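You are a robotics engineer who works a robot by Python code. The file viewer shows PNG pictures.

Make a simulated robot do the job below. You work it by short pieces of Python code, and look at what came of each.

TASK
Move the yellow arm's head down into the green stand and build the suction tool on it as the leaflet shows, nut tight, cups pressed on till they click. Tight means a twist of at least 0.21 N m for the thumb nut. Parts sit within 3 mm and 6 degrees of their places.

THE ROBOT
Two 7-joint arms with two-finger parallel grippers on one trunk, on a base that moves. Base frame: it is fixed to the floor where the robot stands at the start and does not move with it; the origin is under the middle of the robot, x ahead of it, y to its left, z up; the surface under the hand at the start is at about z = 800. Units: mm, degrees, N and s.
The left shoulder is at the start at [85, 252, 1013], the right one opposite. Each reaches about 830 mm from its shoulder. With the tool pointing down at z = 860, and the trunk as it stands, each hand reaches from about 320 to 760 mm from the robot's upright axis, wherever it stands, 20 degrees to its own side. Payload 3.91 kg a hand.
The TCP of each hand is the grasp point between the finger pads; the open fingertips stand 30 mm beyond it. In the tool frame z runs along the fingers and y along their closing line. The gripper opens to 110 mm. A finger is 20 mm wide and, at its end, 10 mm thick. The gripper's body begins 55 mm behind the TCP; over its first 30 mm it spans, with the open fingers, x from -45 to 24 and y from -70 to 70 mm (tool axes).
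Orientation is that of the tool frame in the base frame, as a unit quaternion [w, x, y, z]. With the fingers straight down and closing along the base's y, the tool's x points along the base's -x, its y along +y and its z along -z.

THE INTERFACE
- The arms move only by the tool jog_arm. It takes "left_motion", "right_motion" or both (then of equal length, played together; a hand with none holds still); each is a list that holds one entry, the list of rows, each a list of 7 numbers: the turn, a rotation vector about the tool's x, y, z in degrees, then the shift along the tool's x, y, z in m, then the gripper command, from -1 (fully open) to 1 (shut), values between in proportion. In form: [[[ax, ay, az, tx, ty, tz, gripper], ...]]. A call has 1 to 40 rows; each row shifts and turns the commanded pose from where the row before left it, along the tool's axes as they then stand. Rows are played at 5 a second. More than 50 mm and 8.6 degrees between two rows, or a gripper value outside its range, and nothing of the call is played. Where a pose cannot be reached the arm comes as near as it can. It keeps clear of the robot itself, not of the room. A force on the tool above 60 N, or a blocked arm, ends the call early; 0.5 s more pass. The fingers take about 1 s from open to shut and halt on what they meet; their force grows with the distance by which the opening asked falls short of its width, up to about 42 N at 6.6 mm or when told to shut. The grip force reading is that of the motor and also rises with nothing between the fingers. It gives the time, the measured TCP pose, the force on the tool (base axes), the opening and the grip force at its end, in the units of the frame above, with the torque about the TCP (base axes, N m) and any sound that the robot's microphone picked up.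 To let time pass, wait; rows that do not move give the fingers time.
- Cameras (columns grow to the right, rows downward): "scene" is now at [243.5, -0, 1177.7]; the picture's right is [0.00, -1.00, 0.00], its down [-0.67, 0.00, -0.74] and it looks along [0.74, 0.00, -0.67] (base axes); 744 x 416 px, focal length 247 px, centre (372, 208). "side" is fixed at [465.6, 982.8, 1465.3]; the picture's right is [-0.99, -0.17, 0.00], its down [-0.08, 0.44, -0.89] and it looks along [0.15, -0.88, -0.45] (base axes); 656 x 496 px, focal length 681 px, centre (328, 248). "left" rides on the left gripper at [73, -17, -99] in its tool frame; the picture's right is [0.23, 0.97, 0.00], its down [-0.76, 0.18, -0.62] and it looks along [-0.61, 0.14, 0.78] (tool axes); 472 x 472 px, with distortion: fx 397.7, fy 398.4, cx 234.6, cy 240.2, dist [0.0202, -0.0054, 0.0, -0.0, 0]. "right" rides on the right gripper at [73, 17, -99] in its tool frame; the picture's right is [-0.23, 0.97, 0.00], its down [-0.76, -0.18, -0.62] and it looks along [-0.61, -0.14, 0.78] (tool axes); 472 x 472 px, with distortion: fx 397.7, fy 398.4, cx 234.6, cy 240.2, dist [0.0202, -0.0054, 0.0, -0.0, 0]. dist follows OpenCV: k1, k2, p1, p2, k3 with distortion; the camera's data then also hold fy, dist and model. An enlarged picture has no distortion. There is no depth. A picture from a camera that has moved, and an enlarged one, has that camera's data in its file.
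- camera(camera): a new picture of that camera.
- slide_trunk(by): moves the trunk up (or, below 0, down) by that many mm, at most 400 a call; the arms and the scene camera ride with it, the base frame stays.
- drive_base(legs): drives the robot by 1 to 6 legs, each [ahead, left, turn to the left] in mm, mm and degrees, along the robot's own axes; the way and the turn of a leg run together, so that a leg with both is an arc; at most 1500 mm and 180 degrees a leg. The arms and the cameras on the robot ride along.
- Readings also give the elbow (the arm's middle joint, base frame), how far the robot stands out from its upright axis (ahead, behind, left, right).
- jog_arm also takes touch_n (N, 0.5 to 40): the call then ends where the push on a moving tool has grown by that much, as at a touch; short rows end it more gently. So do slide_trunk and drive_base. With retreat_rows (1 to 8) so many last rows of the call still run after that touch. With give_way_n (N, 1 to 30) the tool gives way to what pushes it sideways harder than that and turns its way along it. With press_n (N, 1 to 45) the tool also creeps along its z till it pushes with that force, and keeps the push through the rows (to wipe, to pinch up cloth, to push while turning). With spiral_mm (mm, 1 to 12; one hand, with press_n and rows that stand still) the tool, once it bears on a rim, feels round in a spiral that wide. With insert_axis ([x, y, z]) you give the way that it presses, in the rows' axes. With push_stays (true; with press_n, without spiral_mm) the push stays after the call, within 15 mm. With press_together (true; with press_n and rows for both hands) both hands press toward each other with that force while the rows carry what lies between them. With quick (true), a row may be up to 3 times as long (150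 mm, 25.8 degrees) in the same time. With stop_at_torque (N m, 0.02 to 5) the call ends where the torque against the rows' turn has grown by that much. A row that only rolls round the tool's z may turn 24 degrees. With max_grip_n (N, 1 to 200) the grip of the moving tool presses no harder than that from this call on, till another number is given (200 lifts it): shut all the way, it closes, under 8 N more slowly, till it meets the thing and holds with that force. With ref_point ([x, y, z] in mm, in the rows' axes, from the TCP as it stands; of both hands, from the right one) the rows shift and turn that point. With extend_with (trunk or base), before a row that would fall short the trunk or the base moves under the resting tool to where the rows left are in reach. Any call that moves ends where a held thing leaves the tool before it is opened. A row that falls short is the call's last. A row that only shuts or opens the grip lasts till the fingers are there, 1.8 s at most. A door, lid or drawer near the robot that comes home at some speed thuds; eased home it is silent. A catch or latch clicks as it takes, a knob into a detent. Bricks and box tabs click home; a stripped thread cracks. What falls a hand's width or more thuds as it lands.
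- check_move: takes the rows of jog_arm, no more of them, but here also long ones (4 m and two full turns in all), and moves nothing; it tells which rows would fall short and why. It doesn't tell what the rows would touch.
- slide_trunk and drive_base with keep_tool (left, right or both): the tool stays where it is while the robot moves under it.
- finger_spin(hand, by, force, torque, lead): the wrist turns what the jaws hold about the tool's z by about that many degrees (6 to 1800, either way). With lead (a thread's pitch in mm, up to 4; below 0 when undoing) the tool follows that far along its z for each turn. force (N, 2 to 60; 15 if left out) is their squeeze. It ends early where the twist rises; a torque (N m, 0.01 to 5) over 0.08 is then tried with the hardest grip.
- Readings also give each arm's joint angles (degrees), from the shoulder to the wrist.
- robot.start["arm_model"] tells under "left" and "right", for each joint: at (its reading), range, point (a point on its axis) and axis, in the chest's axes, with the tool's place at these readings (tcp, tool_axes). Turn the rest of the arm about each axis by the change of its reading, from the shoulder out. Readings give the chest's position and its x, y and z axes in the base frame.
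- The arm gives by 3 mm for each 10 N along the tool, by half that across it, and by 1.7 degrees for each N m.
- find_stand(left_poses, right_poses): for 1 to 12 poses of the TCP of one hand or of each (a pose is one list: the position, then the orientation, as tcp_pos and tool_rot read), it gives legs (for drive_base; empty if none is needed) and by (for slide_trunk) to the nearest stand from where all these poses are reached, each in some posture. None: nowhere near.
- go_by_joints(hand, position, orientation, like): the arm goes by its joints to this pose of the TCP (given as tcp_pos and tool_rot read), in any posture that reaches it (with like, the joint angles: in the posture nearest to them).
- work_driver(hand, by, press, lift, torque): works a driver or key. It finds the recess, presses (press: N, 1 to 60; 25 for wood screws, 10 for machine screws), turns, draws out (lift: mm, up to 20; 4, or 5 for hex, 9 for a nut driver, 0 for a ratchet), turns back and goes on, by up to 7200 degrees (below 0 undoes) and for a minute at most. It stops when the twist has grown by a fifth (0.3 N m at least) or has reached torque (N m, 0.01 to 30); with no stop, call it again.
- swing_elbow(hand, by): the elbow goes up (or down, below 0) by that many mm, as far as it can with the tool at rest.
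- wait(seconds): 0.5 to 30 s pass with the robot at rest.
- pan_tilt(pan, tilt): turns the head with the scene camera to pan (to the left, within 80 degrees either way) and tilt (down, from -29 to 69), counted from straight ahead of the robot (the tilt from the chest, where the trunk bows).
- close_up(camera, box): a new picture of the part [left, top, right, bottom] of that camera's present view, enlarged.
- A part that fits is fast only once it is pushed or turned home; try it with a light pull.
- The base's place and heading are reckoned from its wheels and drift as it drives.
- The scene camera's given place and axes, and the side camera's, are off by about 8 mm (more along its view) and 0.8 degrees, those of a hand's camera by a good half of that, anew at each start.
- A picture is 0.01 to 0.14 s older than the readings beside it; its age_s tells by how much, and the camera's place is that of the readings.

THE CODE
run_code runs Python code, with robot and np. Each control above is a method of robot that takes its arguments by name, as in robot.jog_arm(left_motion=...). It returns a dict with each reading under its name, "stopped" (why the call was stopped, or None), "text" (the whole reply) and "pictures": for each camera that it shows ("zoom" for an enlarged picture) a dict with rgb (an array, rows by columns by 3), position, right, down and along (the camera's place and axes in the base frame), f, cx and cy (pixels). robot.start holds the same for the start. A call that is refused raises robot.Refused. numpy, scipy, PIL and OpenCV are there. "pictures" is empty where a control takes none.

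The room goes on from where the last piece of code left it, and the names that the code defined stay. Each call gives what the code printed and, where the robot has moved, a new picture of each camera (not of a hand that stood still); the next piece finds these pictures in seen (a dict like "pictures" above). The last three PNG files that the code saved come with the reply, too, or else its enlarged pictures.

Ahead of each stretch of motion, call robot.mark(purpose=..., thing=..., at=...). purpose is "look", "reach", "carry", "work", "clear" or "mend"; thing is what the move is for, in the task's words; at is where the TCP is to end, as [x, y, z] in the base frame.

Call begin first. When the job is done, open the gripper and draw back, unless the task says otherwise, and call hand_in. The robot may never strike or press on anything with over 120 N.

Request:
begin()

```text
The code runs in /workdir/runs/start0.
clock: 0.0
left_tcp_pos: [496.8, 143.5, 1066.5]
left_tool_rot: [0.001, 0.0, 1.0, 0.0]
left_contact_force: [0.0, 0.1, 0.3]
left_ft_torque: [-0.02, 0.01, 0.02]
left_opening: 109.8
left_grip_force: 0.0
left_joint angles: [143.5, 29.1, -72.6, 91.2, 108.4, -115.2, 68.7]
left_elbow: [373.6, 388.2, 1116.4]
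right_tcp_pos: [404.2, -153.9, 1120.6]
right_tool_rot: [0.0, 0.0, 1.0, 0.001]
right_contact_force: [0.2, -0.4, -0.4]
right_ft_torque: [0.0, 0.01, 0.03]
right_opening: 110.0
right_grip_force: 0.1
right_joint angles: [154.6, 34.3, -72.4, 102.6, -55.4, 115.2, -99.7]
right_elbow: [336.0, -415.8, 1164.5]
trunk travel left (down, up): [-273.0, 241.0]
robot x, y, heading: [1.6, 1.0, -0.1]
stands out: [545.0, 319.0, 464.0, 488.0]
chest position: [68.5, -0.5, 1024.9]
chest axes: [[0.819, 0.0, -0.5737], [0.0, 1.0, 0.0], [0.5737, 0.0, 0.819]]
head pan, tilt: [0.0, 42.4]
at 0 s; pictures: scene, right, left, side
```

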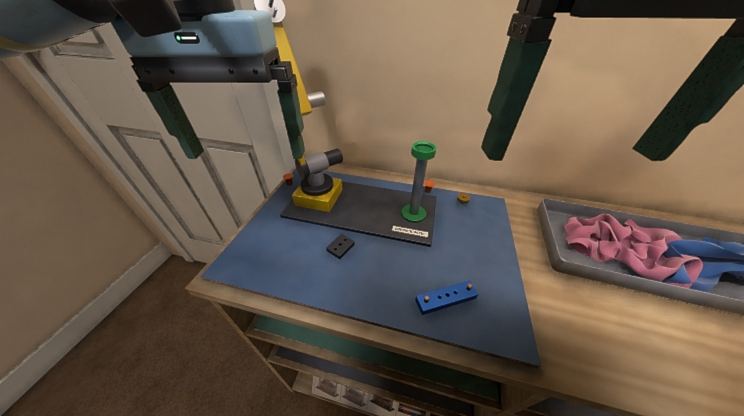

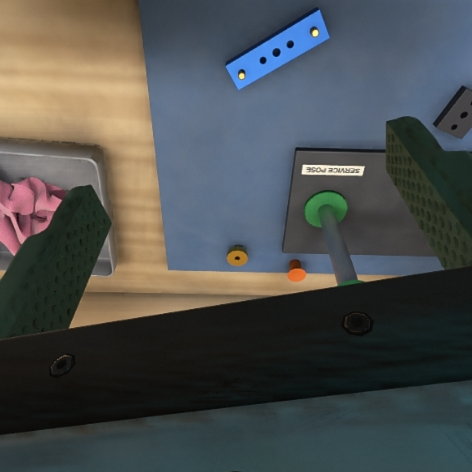

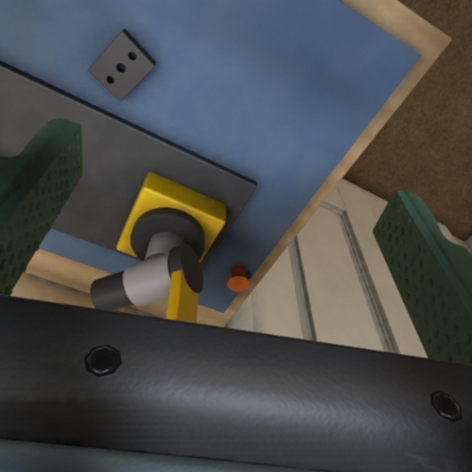

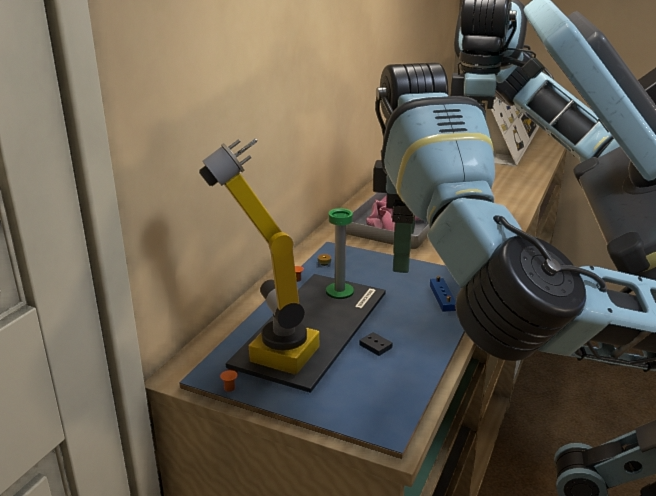

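```python
from PIL import Image
import cv2, json
print(robot.start.keys())
print(robot.start['arm_model'])
def save(p,name,scale=1):
    im=Image.fromarray(np.asarray(p['rgb']).astype(np.uint8))
    if scale!=1: im=im.resize((int(im.width*scale),int(im.height*scale)),Image.LANCZOS)
    im.save(name)
r=robot.close_up(camera='side',box=[170,120,420,410]); save(r['pictures']['zoom'],'a.png'); print(r['text']); print({k:v for k,v in r['pictures']['zoom'].items() if k!='rgb'}, r['pictures']['zoom']['rgb'].shape)
r=robot.close_up(camera='side',box=[460,80,570,180]); save(r['pictures']['zoom'],'b.png')
r=robot.close_up(camera='scene',box=[250,0,520,330]); save(r['pictures']['zoom'],'c.png')
```

```text
dict_keys(['stopped', 'text', 'clock', 'left_tcp_pos', 'left_tool_rot', 'left_contact_force', 'left_ft_torque', 'left_opening', 'left_grip_force', 'left_joint angles', 'left_elbow', 'right_tcp_pos', 'right_tool_rot', 'right_contact_force', 'right_ft_torque', 'right_opening', 'right_grip_force', 'right_joint angles', 'right_elbow', 'trunk travel left (down, up)', 'robot x, y, heading', 'stands out', 'chest position', 'chest axes', 'head pan, tilt', 'pictures', 'arm_model'])
{'left': {'at': [143.45, 29.09, -72.56, 91.18, 108.36, -115.17, 68.75], 'range': [[-66.0, 170.0], [-23.0, 147.0], [-147.0, 147.0], [2.0, 144.0], [-164.0, 164.0], [-115.0, 115.0], [-172.0, 172.0]], 'point': [[20.0, 182.0, 0.0], [20.0, 252.0, 0.0], [72.0, 300.5, 70.1], [194.3, 388.8, 250.2], [212.3, 319.9, 324.3], [217.5, 143.7, 436.4], [249.0, 143.7, 391.3]], 'axis': [[0.0, -1.0, 0.0], [-0.8033, 0.0, 0.5955], [-0.5204, -0.4862, -0.702], [0.8532, -0.2619, -0.4511], [-0.0248, 0.8435, -0.5365], [-0.7633, -0.3625, -0.5348], [-0.5738, -0.0001, 0.819]], 'slides': [False, False, False, False, False, False, False], 'tcp':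 [326.5, 143.7, 280.8], 'tool_axes': [[-0.819, -0.0001, -0.5738], [-0.0001, 1.0, 0.0], [0.5738, 0.0001, -0.819]]}, 'right': {'at': [154.64, 34.34, -72.44, 102.55, -55.38, 115.16, -99.7], 'range': [[-66.0, 170.0], [-23.0, 147.0], [-147.0, 147.0], [2.0, 144.0], [-164.0, 164.0], [-115.0, 115.0], [-172.0, 172.0]], 'point': [[20.0, -182.0, 0.0], [20.0, -252.0, 0.0], [55.3, -308.3, 74.5], [136.4, -416.1, 266.8], [134.9, -339.9, 335.7], [110.2, -153.8, 427.3], [141.8, -153.7, 382.2]], 'axis': [[0.0, -1.0, 0.0], [0.9036, 0.0, -0.4283], [0.3536, -0.5641, 0.7461], [-0.9344, -0.2491, 0.2546], [-0.1181, 0.891, 0.4384], [-0.8074, 0.1709, -0.5647], [0.5734, 0.0018, -0.8193]], 'slides': [False, False, False, False, False, False, False], 'tcp': [219.2, -153.5, 271.6], 'tool_axes': [[-0.8193, 0.0024, -0.5734], [0.0009, 1.0, 0.0028], [0.5734, 0.0018, -0.8193]]}}
1.71 times; it has an f, cx and cy of its own
{'position': array([ 465.6,  982.8, 1465.3]), 'right': array([-0.9855, -0.1699,  0.    ]), 'down': array([-0.0759,  0.4402, -0.8947]), 'along': array([ 0.152 , -0.8817, -0.4467]), 'f': 1165.4, 'cx': 384.4, 'cy': 218.9, 'age_s': 0.087} (496, 656, 3)
at 0 s; pictures: a.png, b.png, c.png
```

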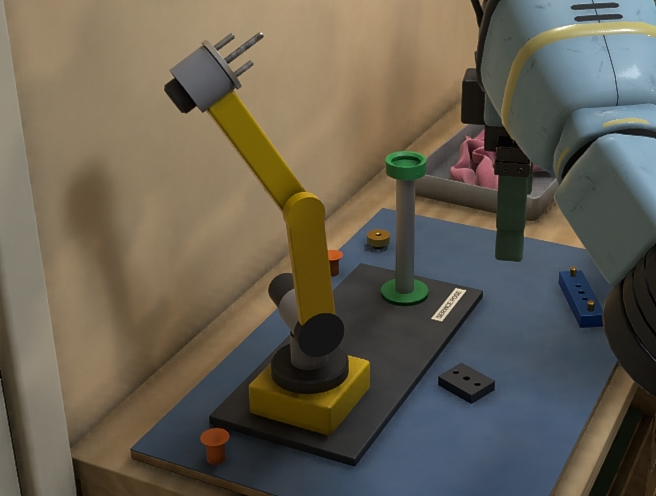

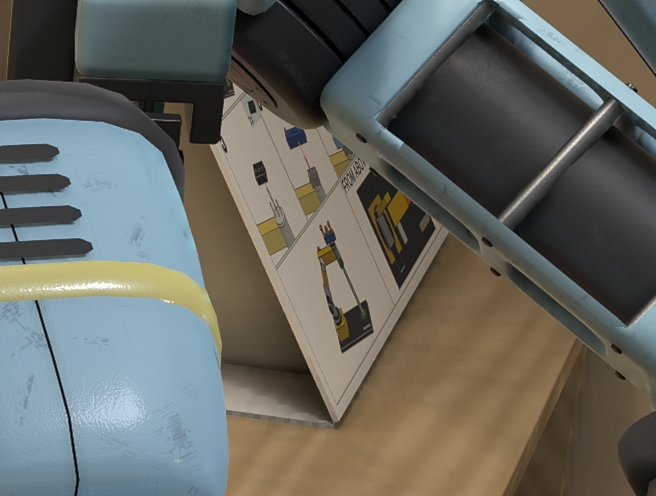

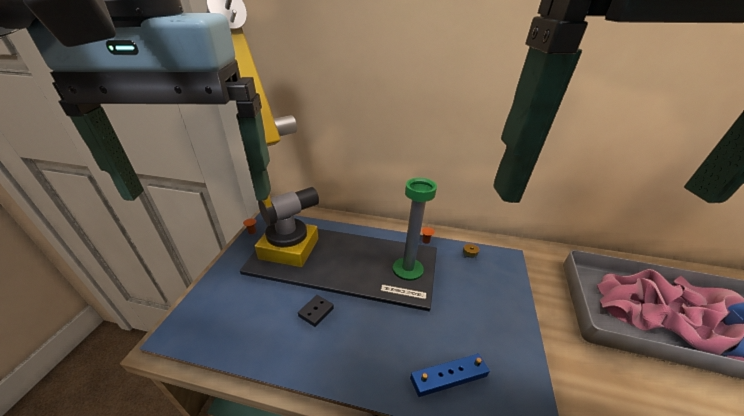

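```python
S0=robot.start['pictures']
robot.mark(purpose='look',thing='leaflet',at=[404,-154,1120])
r=robot.pan_tilt(pan=-75,tilt=20); print(r['text'])
p=robot.camera(camera='scene')['pictures']['scene']; print({k:v for k,v in p.items() if k!='rgb'})
```

```text
clock: 1.9
left_tcp_pos: [496.8, 143.5, 1066.5]
left_tool_rot: [0.001, 0.0, 1.0, 0.0]
left_contact_force: [0.6, -0.5, 0.2]
left_ft_torque: [0.01, -0.02, -0.01]
left_opening: 109.8
left_grip_force: 0.1
left_joint angles: [143.5, 29.1, -72.6, 91.2, 108.4, -115.2, 68.7]
left_elbow: [373.6, 388.2, 1116.4]
right_tcp_pos: [404.2, -153.9, 1120.6]
right_tool_rot: [0.0, 0.0, 1.0, 0.001]
right_contact_force: [-0.1, -0.8, 0.0]
right_ft_torque: [0.02, 0.0, 0.0]
right_opening: 110.0
right_grip_force: 0.0
right_joint angles: [154.6, 34.3, -72.4, 102.6, -55.4, 115.2, -99.7]
right_elbow: [336.0, -415.8, 1164.5]
trunk travel left (down, up): [-273.0, 241.0]
robot x, y, heading: [1.6, 1.0, -0.1]
stands out: [545.0, 319.0, 464.0, 488.0]
chest position: [68.5, -0.5, 1024.9]
chest axes: [[0.819, 0.0, -0.5737], [0.0, 1.0, 0.0], [0.5737, 0.0, 0.819]]
head pan, tilt: [-74.9, 20.1]
{'position': array([ 179.2,  -99.4, 1215.9]), 'right': array([-0.9656, -0.2601,  0.    ]), 'down': array([-0.0893,  0.3316, -0.9392]), 'along': array([ 0.2443, -0.9069, -0.3434]), 'f': 247.2, 'cx': 372.0, 'cy': 208.0, 'age_s': 0.034}
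at 2 s; pictures: scene, side
```

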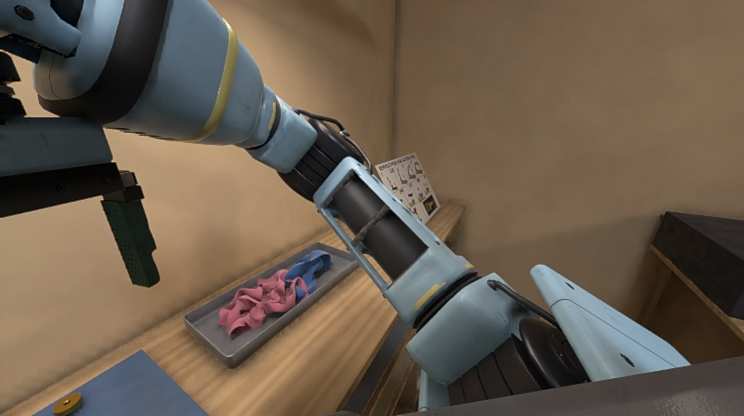

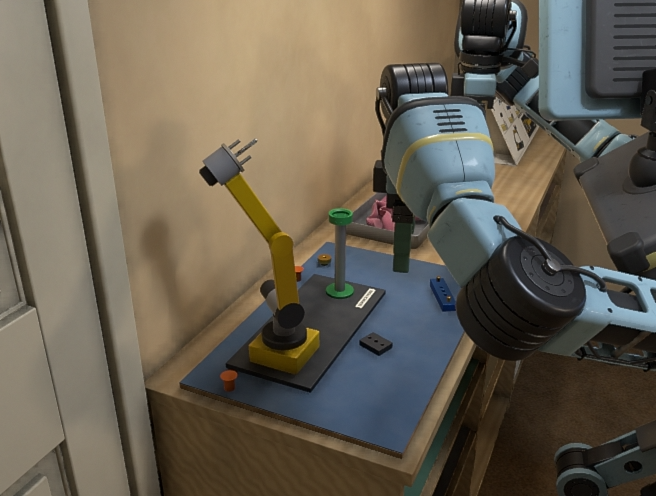

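```python
r=robot.close_up(camera='scene',box=[365,150,450,226]); save(r['pictures']['zoom'],'a.png',2); print(r['text'])
r=robot.close_up(camera='scene',box=[375,150,435,190]); save(r['pictures']['zoom'],'b.png',2); print(r['text'])
```

```text
5.47 times; it has an f, cx and cy of its own
10.40 times; it has an f, cx and cy of its own
at 2 s; pictures: a.png, b.png
```

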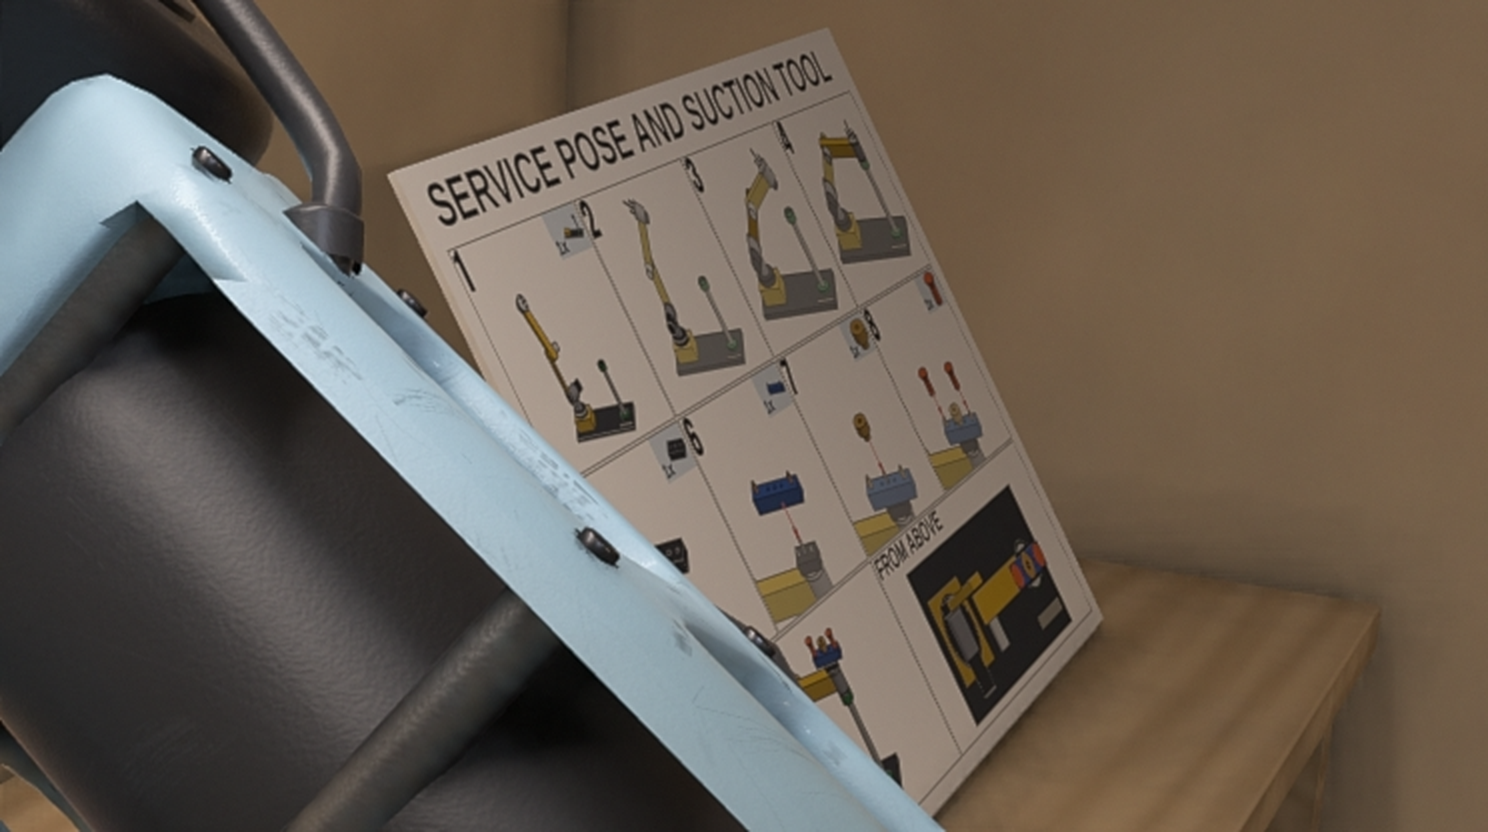

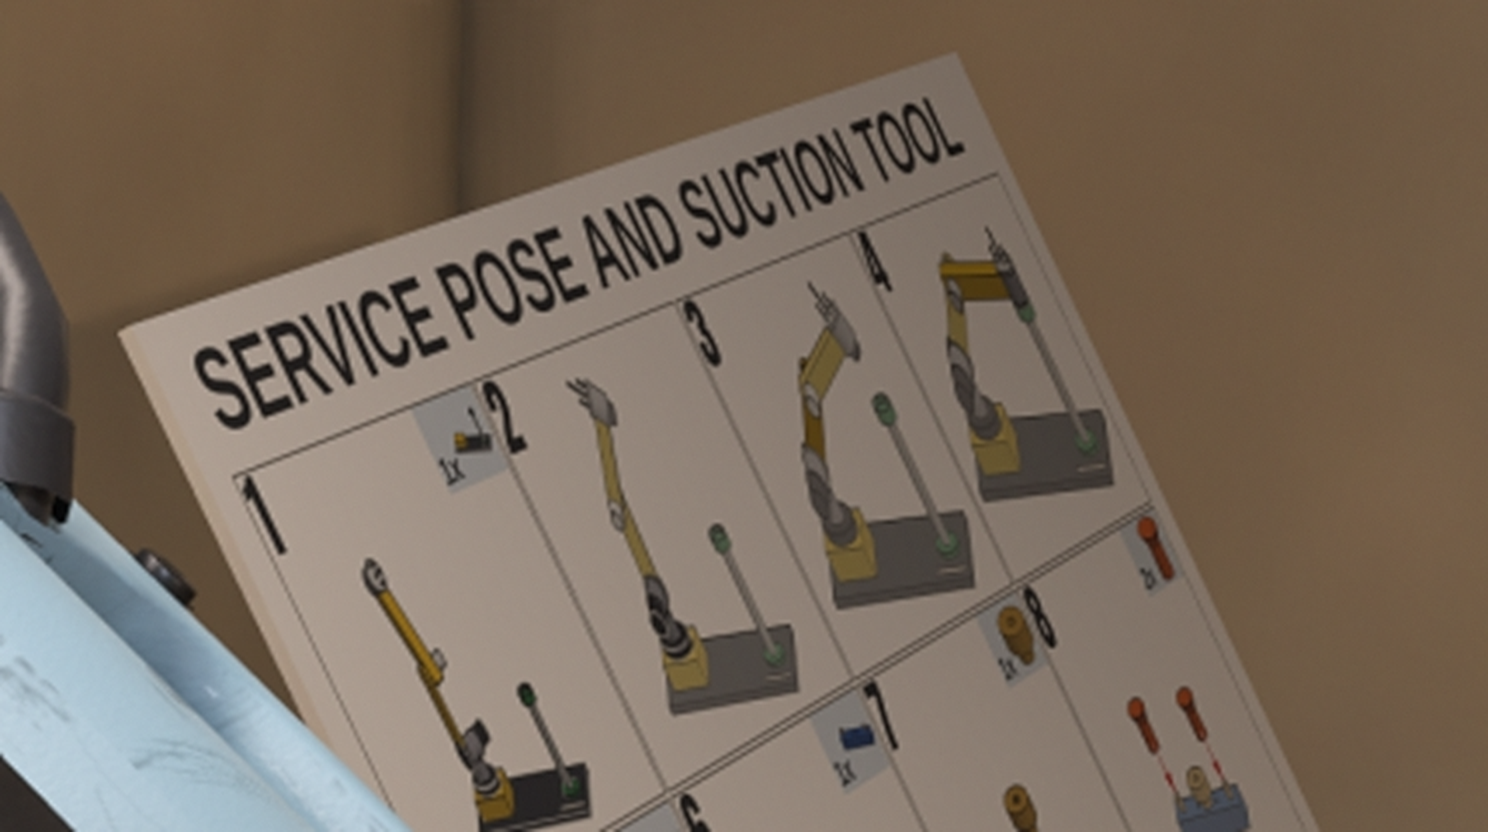

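```python
def zoom(cam,box,n=1):
    acc=None
    for i in range(n):
        p=robot.close_up(camera=cam,box=[float(b) for b in box])['pictures']['zoom']
        a=np.asarray(p['rgb']).astype(float)
        acc=a if acc is None else acc+a
    p=dict(p); p['rgb']=(acc/n).round().astype(np.uint8); return p
z=zoom('scene',[365,150,450,226],6)
src=np.float32([[398,172],[829,28],[1103,620],[922,815]])/2
# use frame points
src=np.float32([[450,250],[851,92],[1013,443],[777,636],[678,417],[932,265]])/2
W=1500;H=375
dst=np.float32([[0,0],[W,0],[W,2*H*1.25],[W/4,2*H*1.25],[W/4,H*1.25],[W,H*1.25]])+20
Hm,_=cv2.findHomography(src,dst)
out=cv2.warpPerspective(z['rgb'],Hm,(W+40,1500),flags=cv2.INTER_CUBIC)
Image.fromarray(np.clip(out*1.5,0,255).astype(np.uint8)).save('a.png')
z=zoom('side',[470,85,560,170],6); save(z,'b.png',2)
```

```text
at 2 s; pictures: a.png, b.png
```

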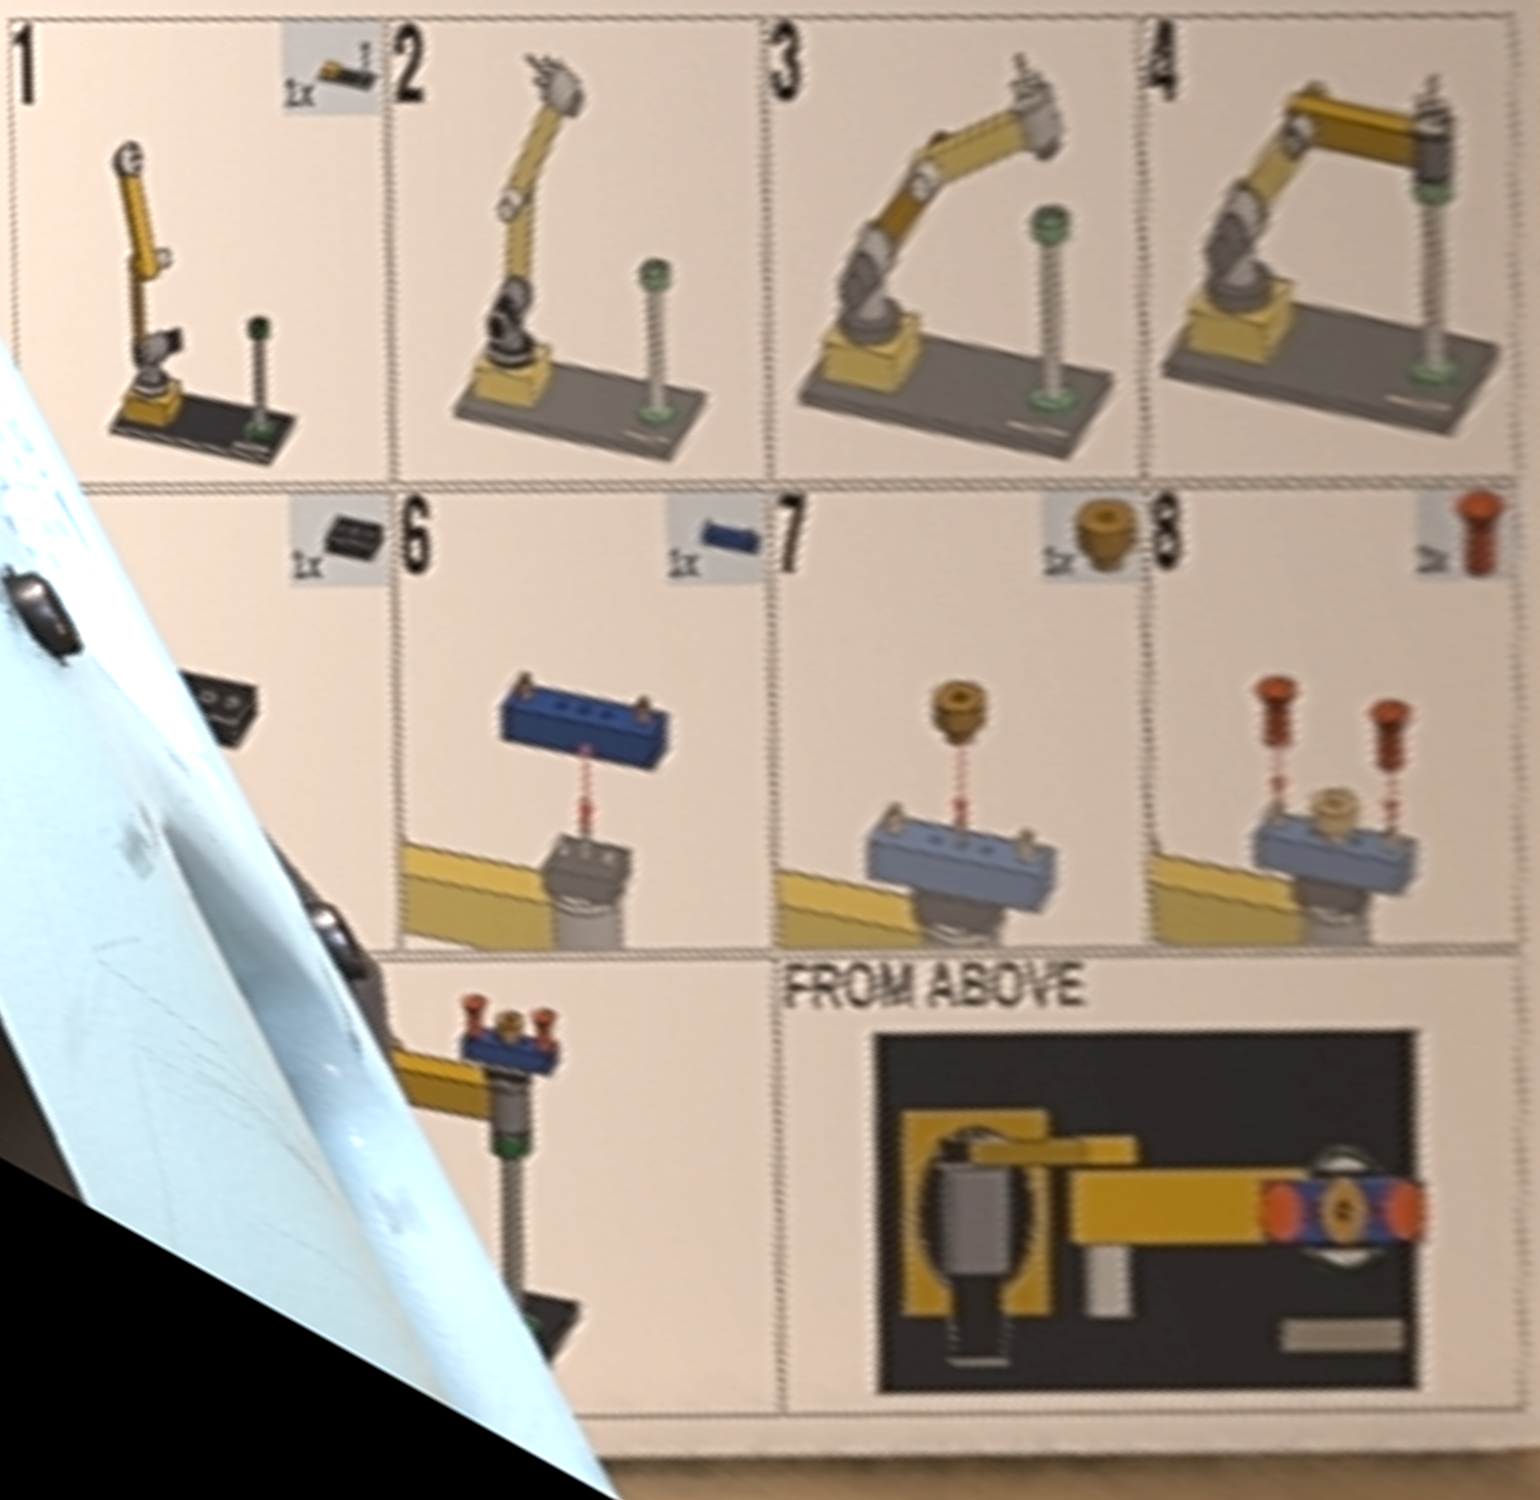

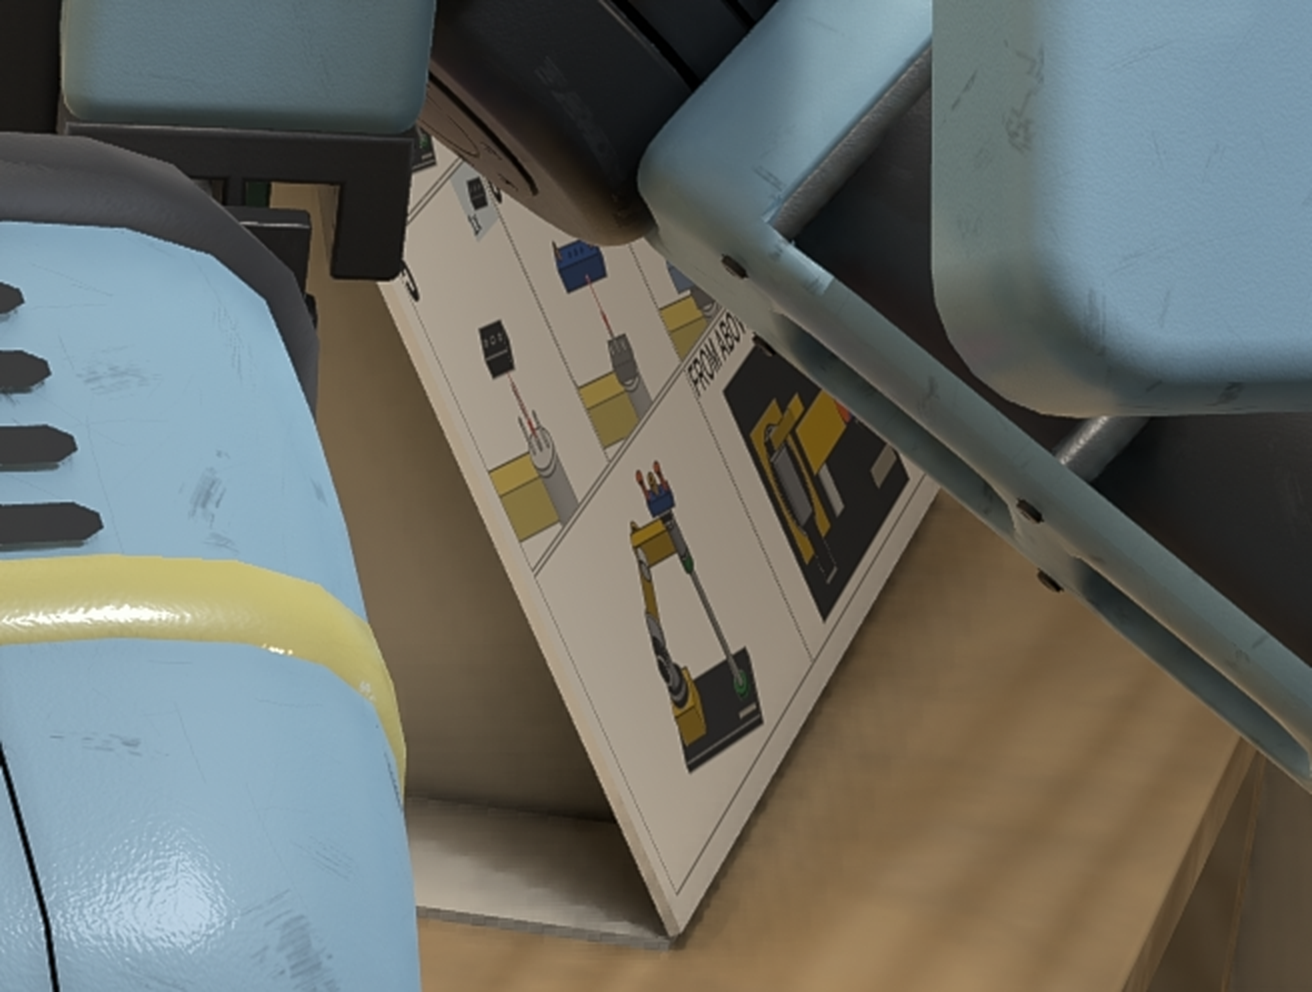

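```python
robot.mark(purpose='look',thing='yellow arm',at=[497,143,1066])
r=robot.pan_tilt(pan=8,tilt=28)
P1={c:robot.camera(camera=c)['pictures'][c] for c in ['scene','side','left','right']}
for c in P1: print(c,{k:v for k,v in P1[c].items() if k!='rgb'})
```

```text
scene {'position': array([ 251.9,   13.9, 1201.8]), 'right': array([ 0.1383, -0.9904,  0.    ]), 'down': array([-0.4648, -0.0649, -0.883 ]), 'along': array([ 0.8746,  0.1221, -0.4693]), 'f': 247.2, 'cx': 372.0, 'cy': 208.0, 'age_s': 0.046}
side {'position': array([ 465.6,  982.8, 1465.3]), 'right': array([-0.9855, -0.1699,  0.    ]), 'down': array([-0.0759,  0.4402, -0.8947]), 'along': array([ 0.152 , -0.8817, -0.4467]), 'f': 681.4, 'cx': 328.0, 'cy': 248.0, 'age_s': 0.078}
left {'position': array([ 422.6,  126.2, 1167.1]), 'right': array([-2.284e-01,  9.735e-01,  1.000e-04]), 'down': array([0.7609, 0.1785, 0.6238]), 'along': array([ 0.6074,  0.1425, -0.7815]), 'f': 397.7, 'cx': 234.6, 'cy': 240.2, 'fy': 398.4, 'dist': array([ 0.0202, -0.0054,  0.    , -0.    ,  0.    ]), 'model': 'radial', 'age_s': 0.024}
right {'position': array([ 330.5, -135.2, 1220.6]), 'right': array([0.2306, 0.973 , 0.0025]), 'down': array([ 0.7611, -0.1819,  0.6226]), 'along': array([ 0.6063, -0.1417, -0.7826]), 'f': 397.7, 'cx': 234.6, 'cy': 240.2, 'fy': 398.4, 'dist': array([ 0.0202, -0.0054,  0.    , -0.    ,  0.    ]), 'model': 'radial', 'age_s': 0.032}
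at 4 s; pictures: scene, side
```

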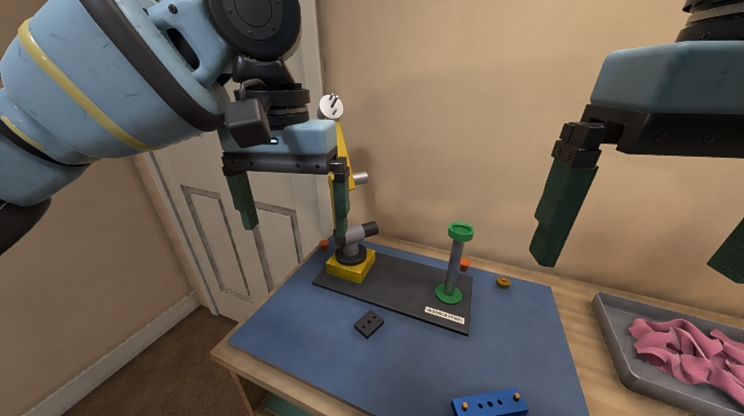

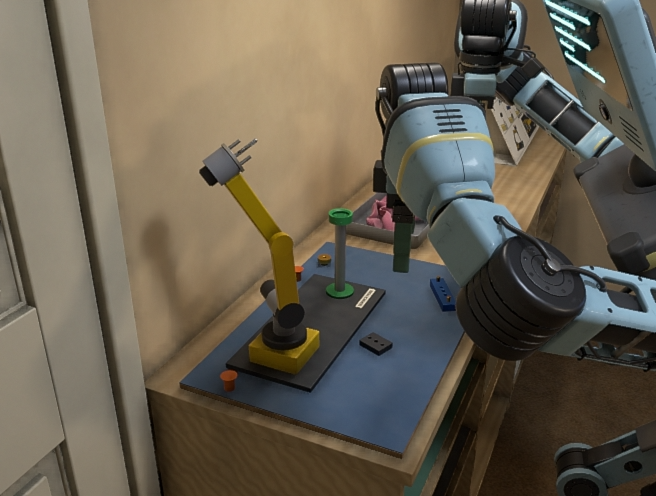

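```python
Z={}
def zs(name,cam,box,fn,n=4,gain=1.3,sc=2):
    z=zoom(cam,box,n); z['cam']=cam; z['sc']=sc; Z[name]=z
    im=Image.fromarray(np.clip(255*(z['rgb']/255.*gain)**0.85,0,255).astype(np.uint8))
    im.resize((im.width*sc,im.height*sc),Image.LANCZOS).save(fn); return z
zs('s_head','side',[190,125,300,208],'a.png')
zs('s_elb','side',[230,200,360,298],'b.png')
zs('s_base','side',[210,275,370,396],'c.png')
```

```text
at 4 s; pictures: a.png, b.png, c.png
```

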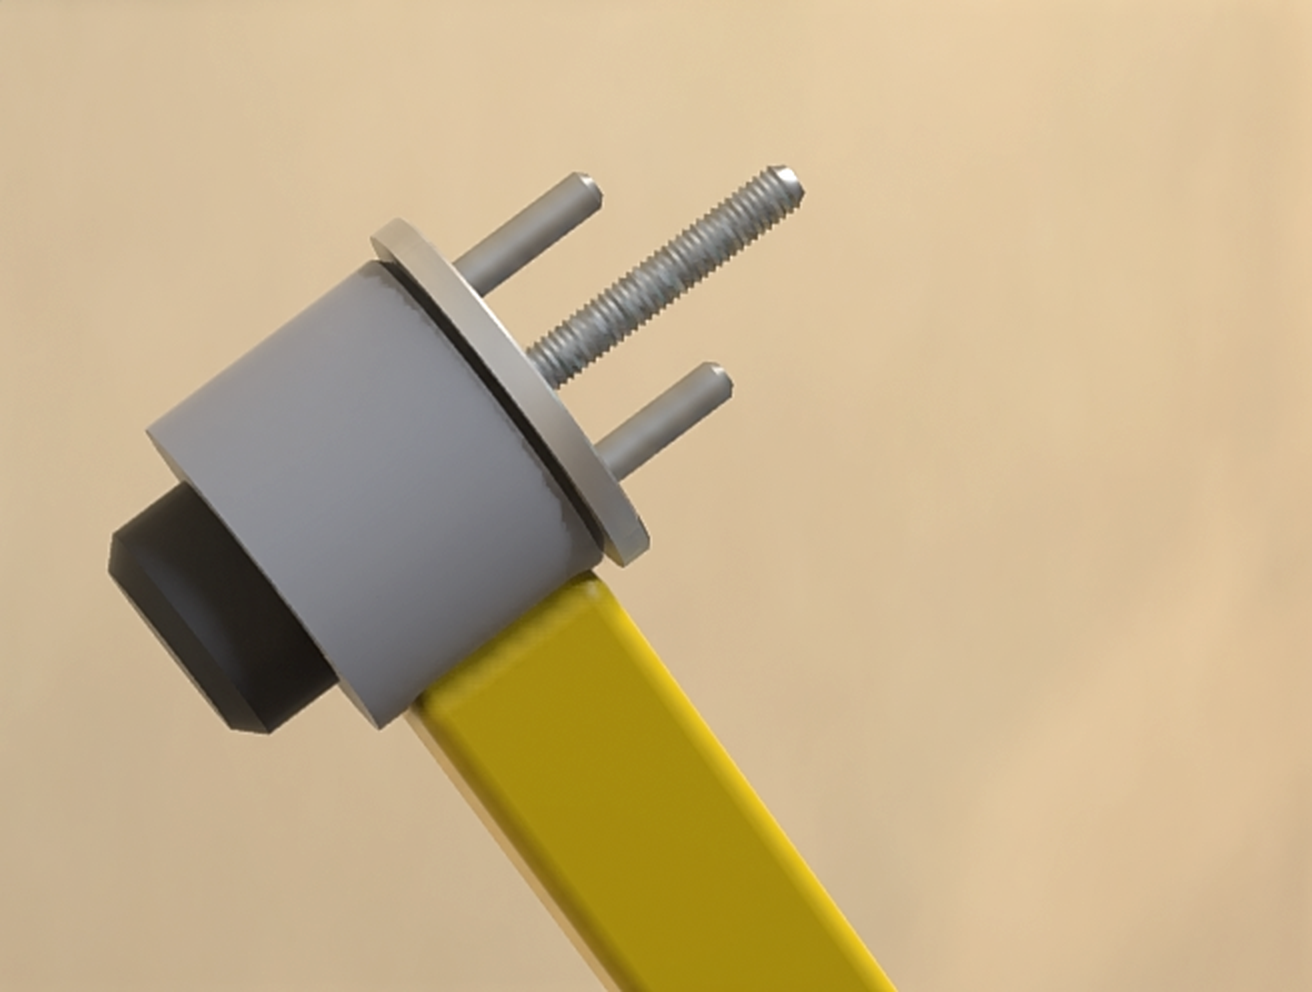

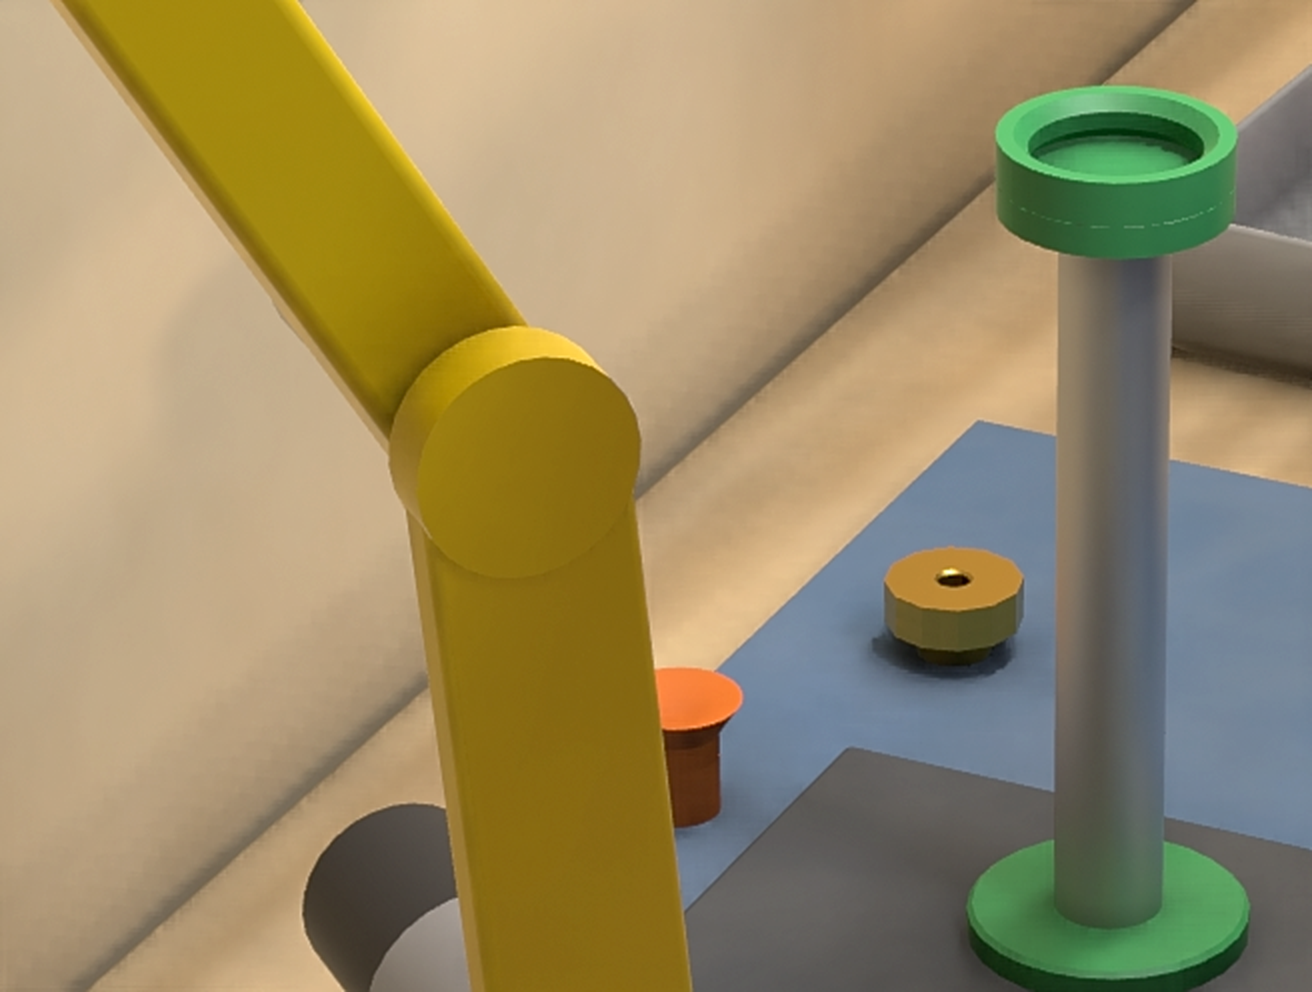

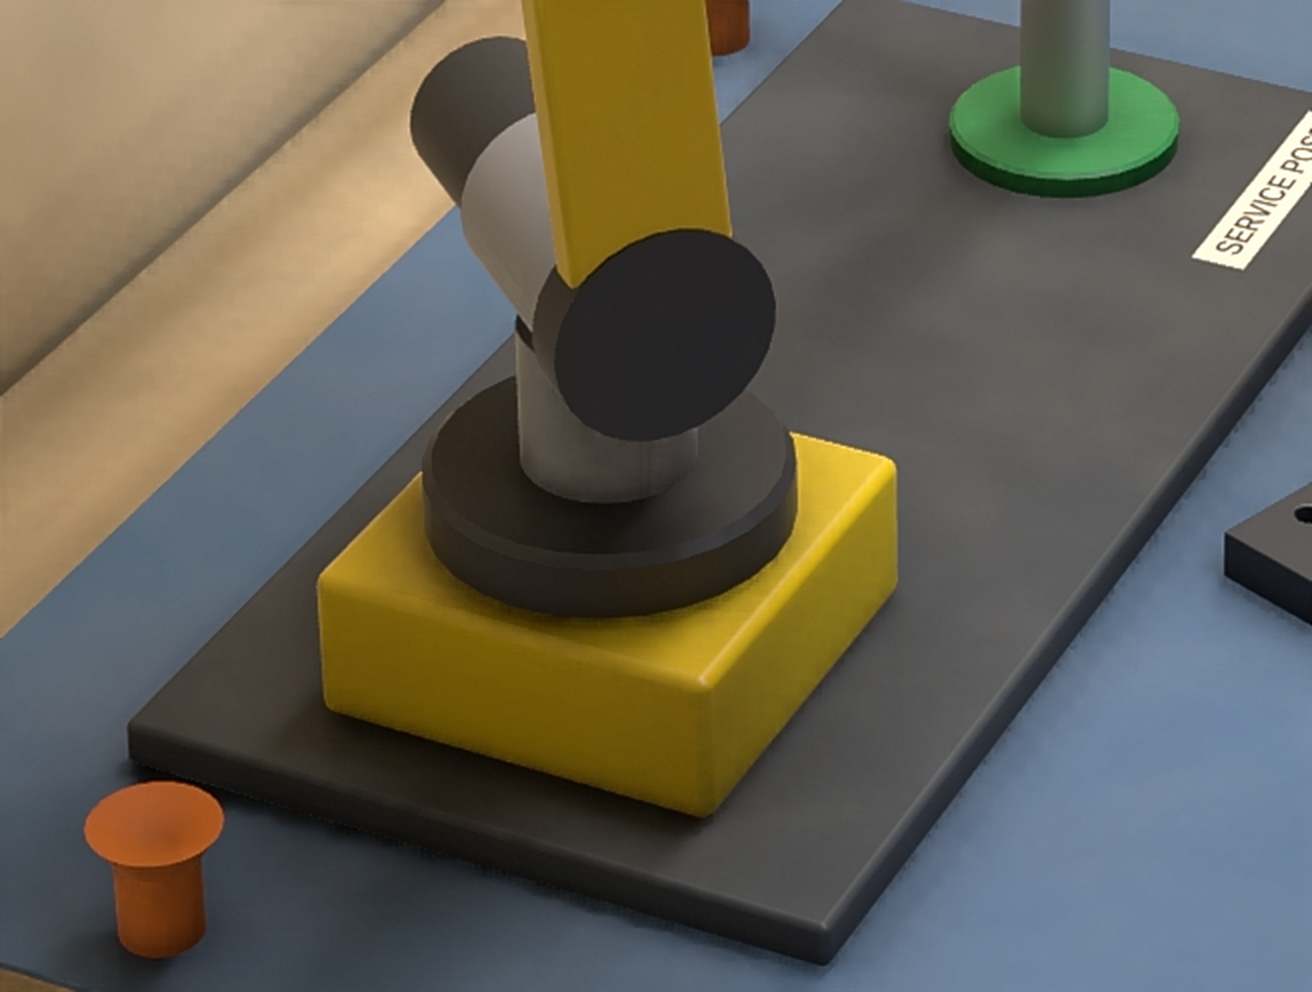

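```python
zs('c_head','scene',[290,85,400,155],'a.png')
zs('c_elb','scene',[290,140,400,215],'b.png')
zs('c_base','scene',[300,212,420,298],'c.png')
```

```text
at 4 s; pictures: a.png, b.png, c.png
```

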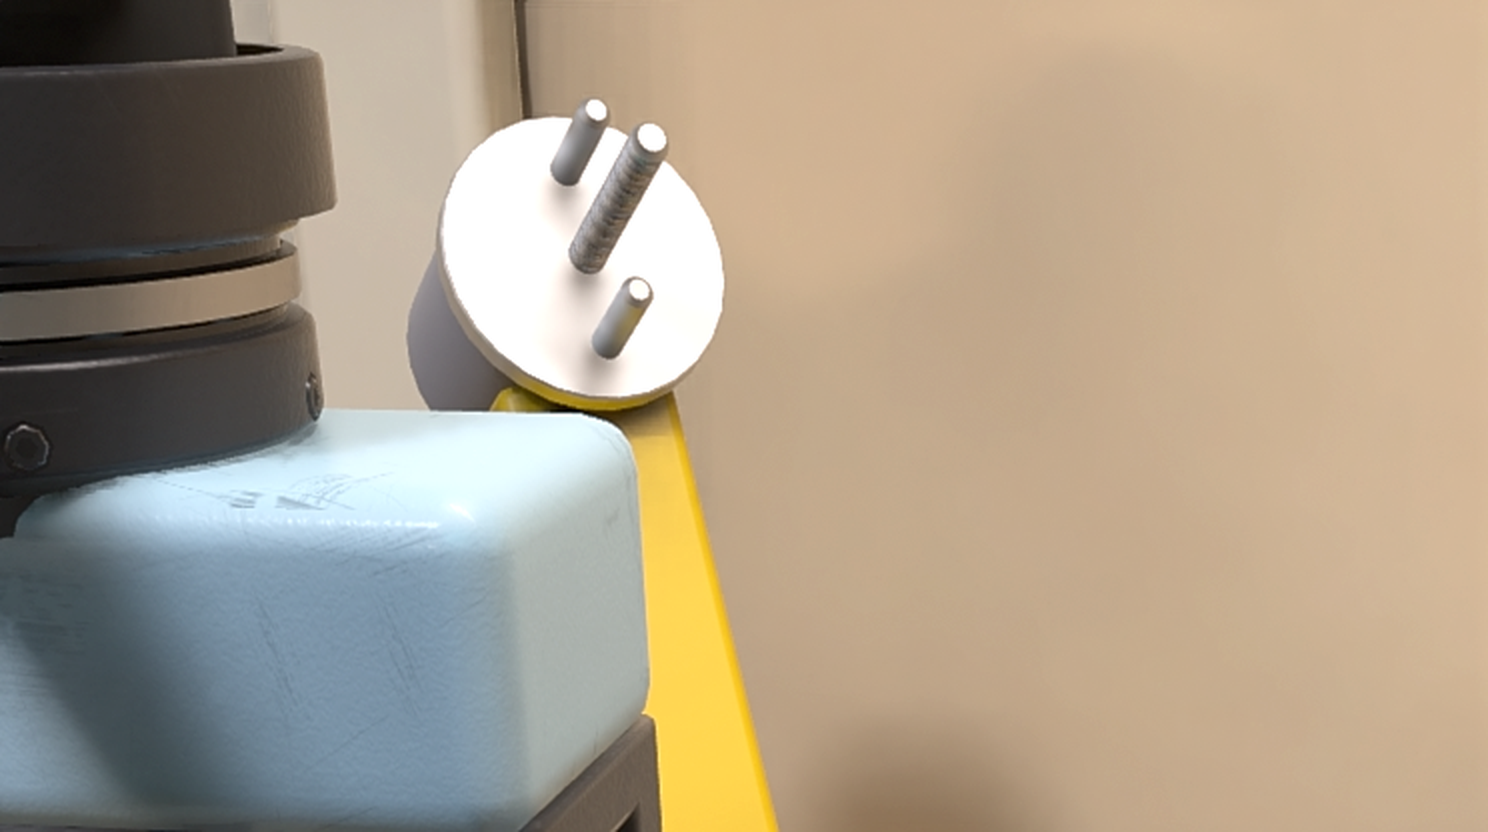

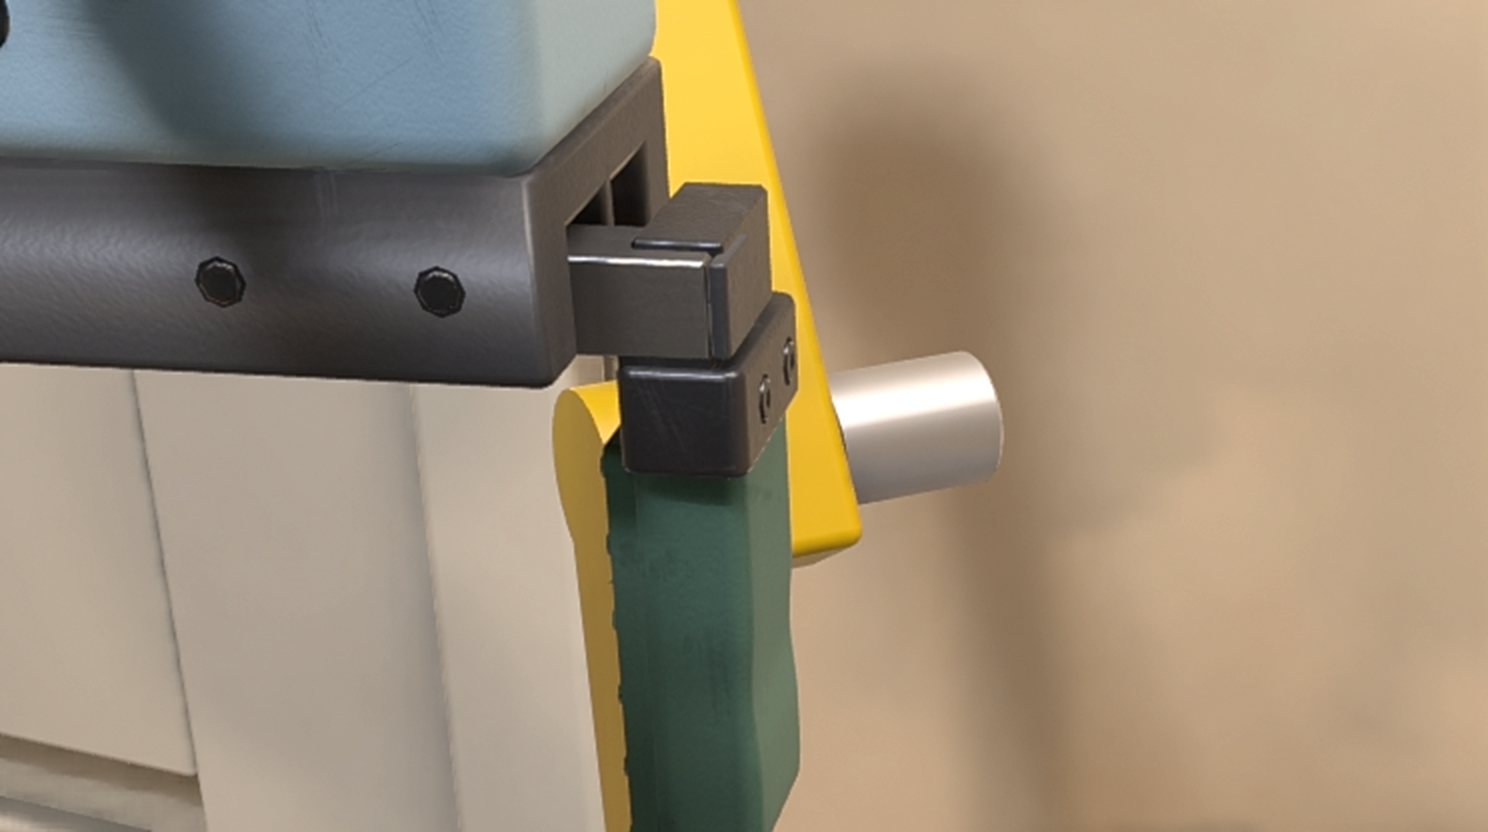

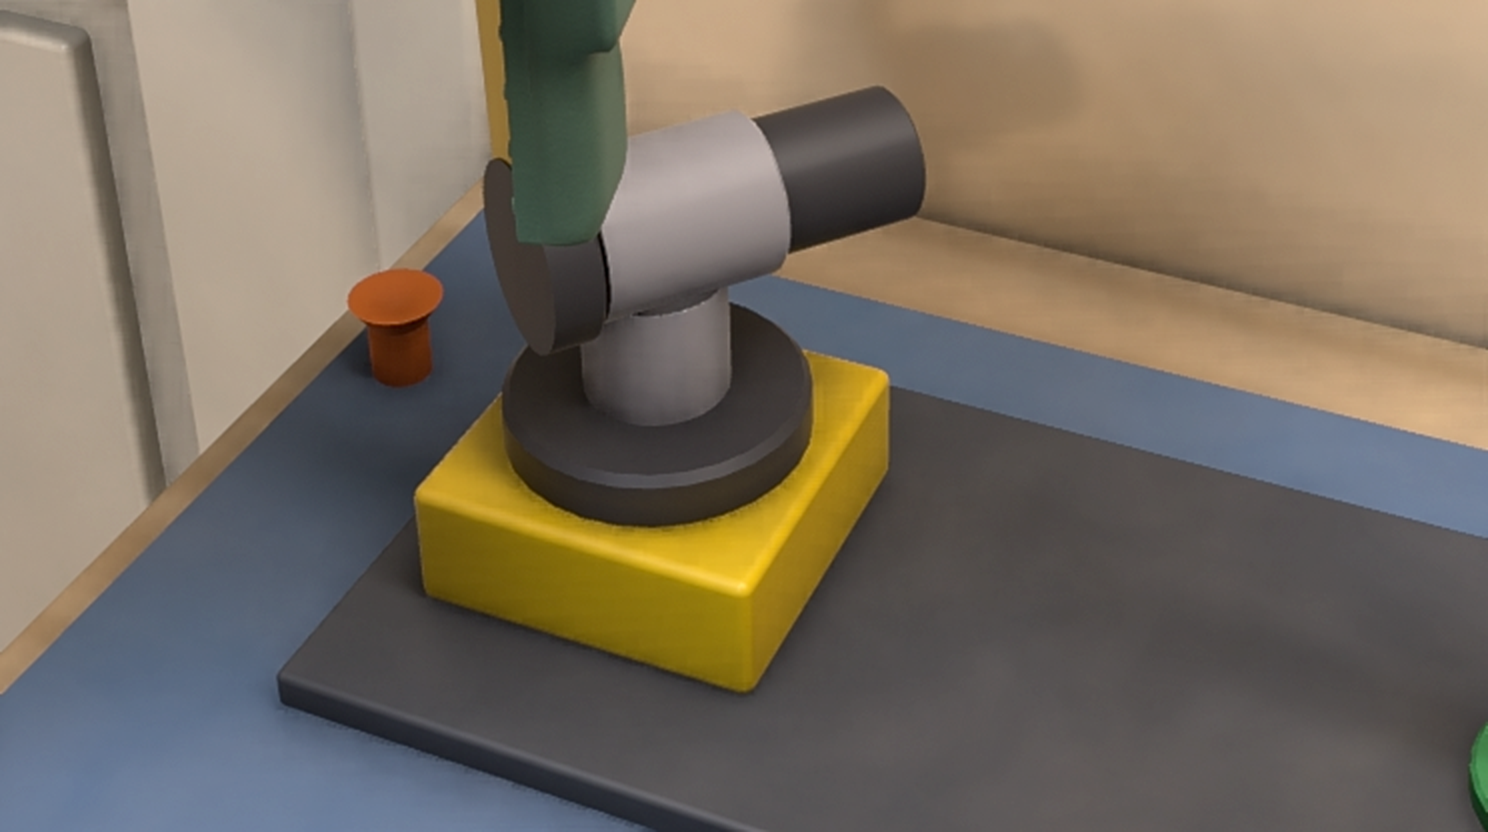

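```python
zs('c_stand','scene',[350,215,540,342],'a.png')
zs('l_all','left',[60,15,290,330],'b.png',gain=1.6)
zs('r_all','right',[200,0,472,300],'c.png')
```

```text
at 4 s; pictures: a.png, b.png, c.png
```

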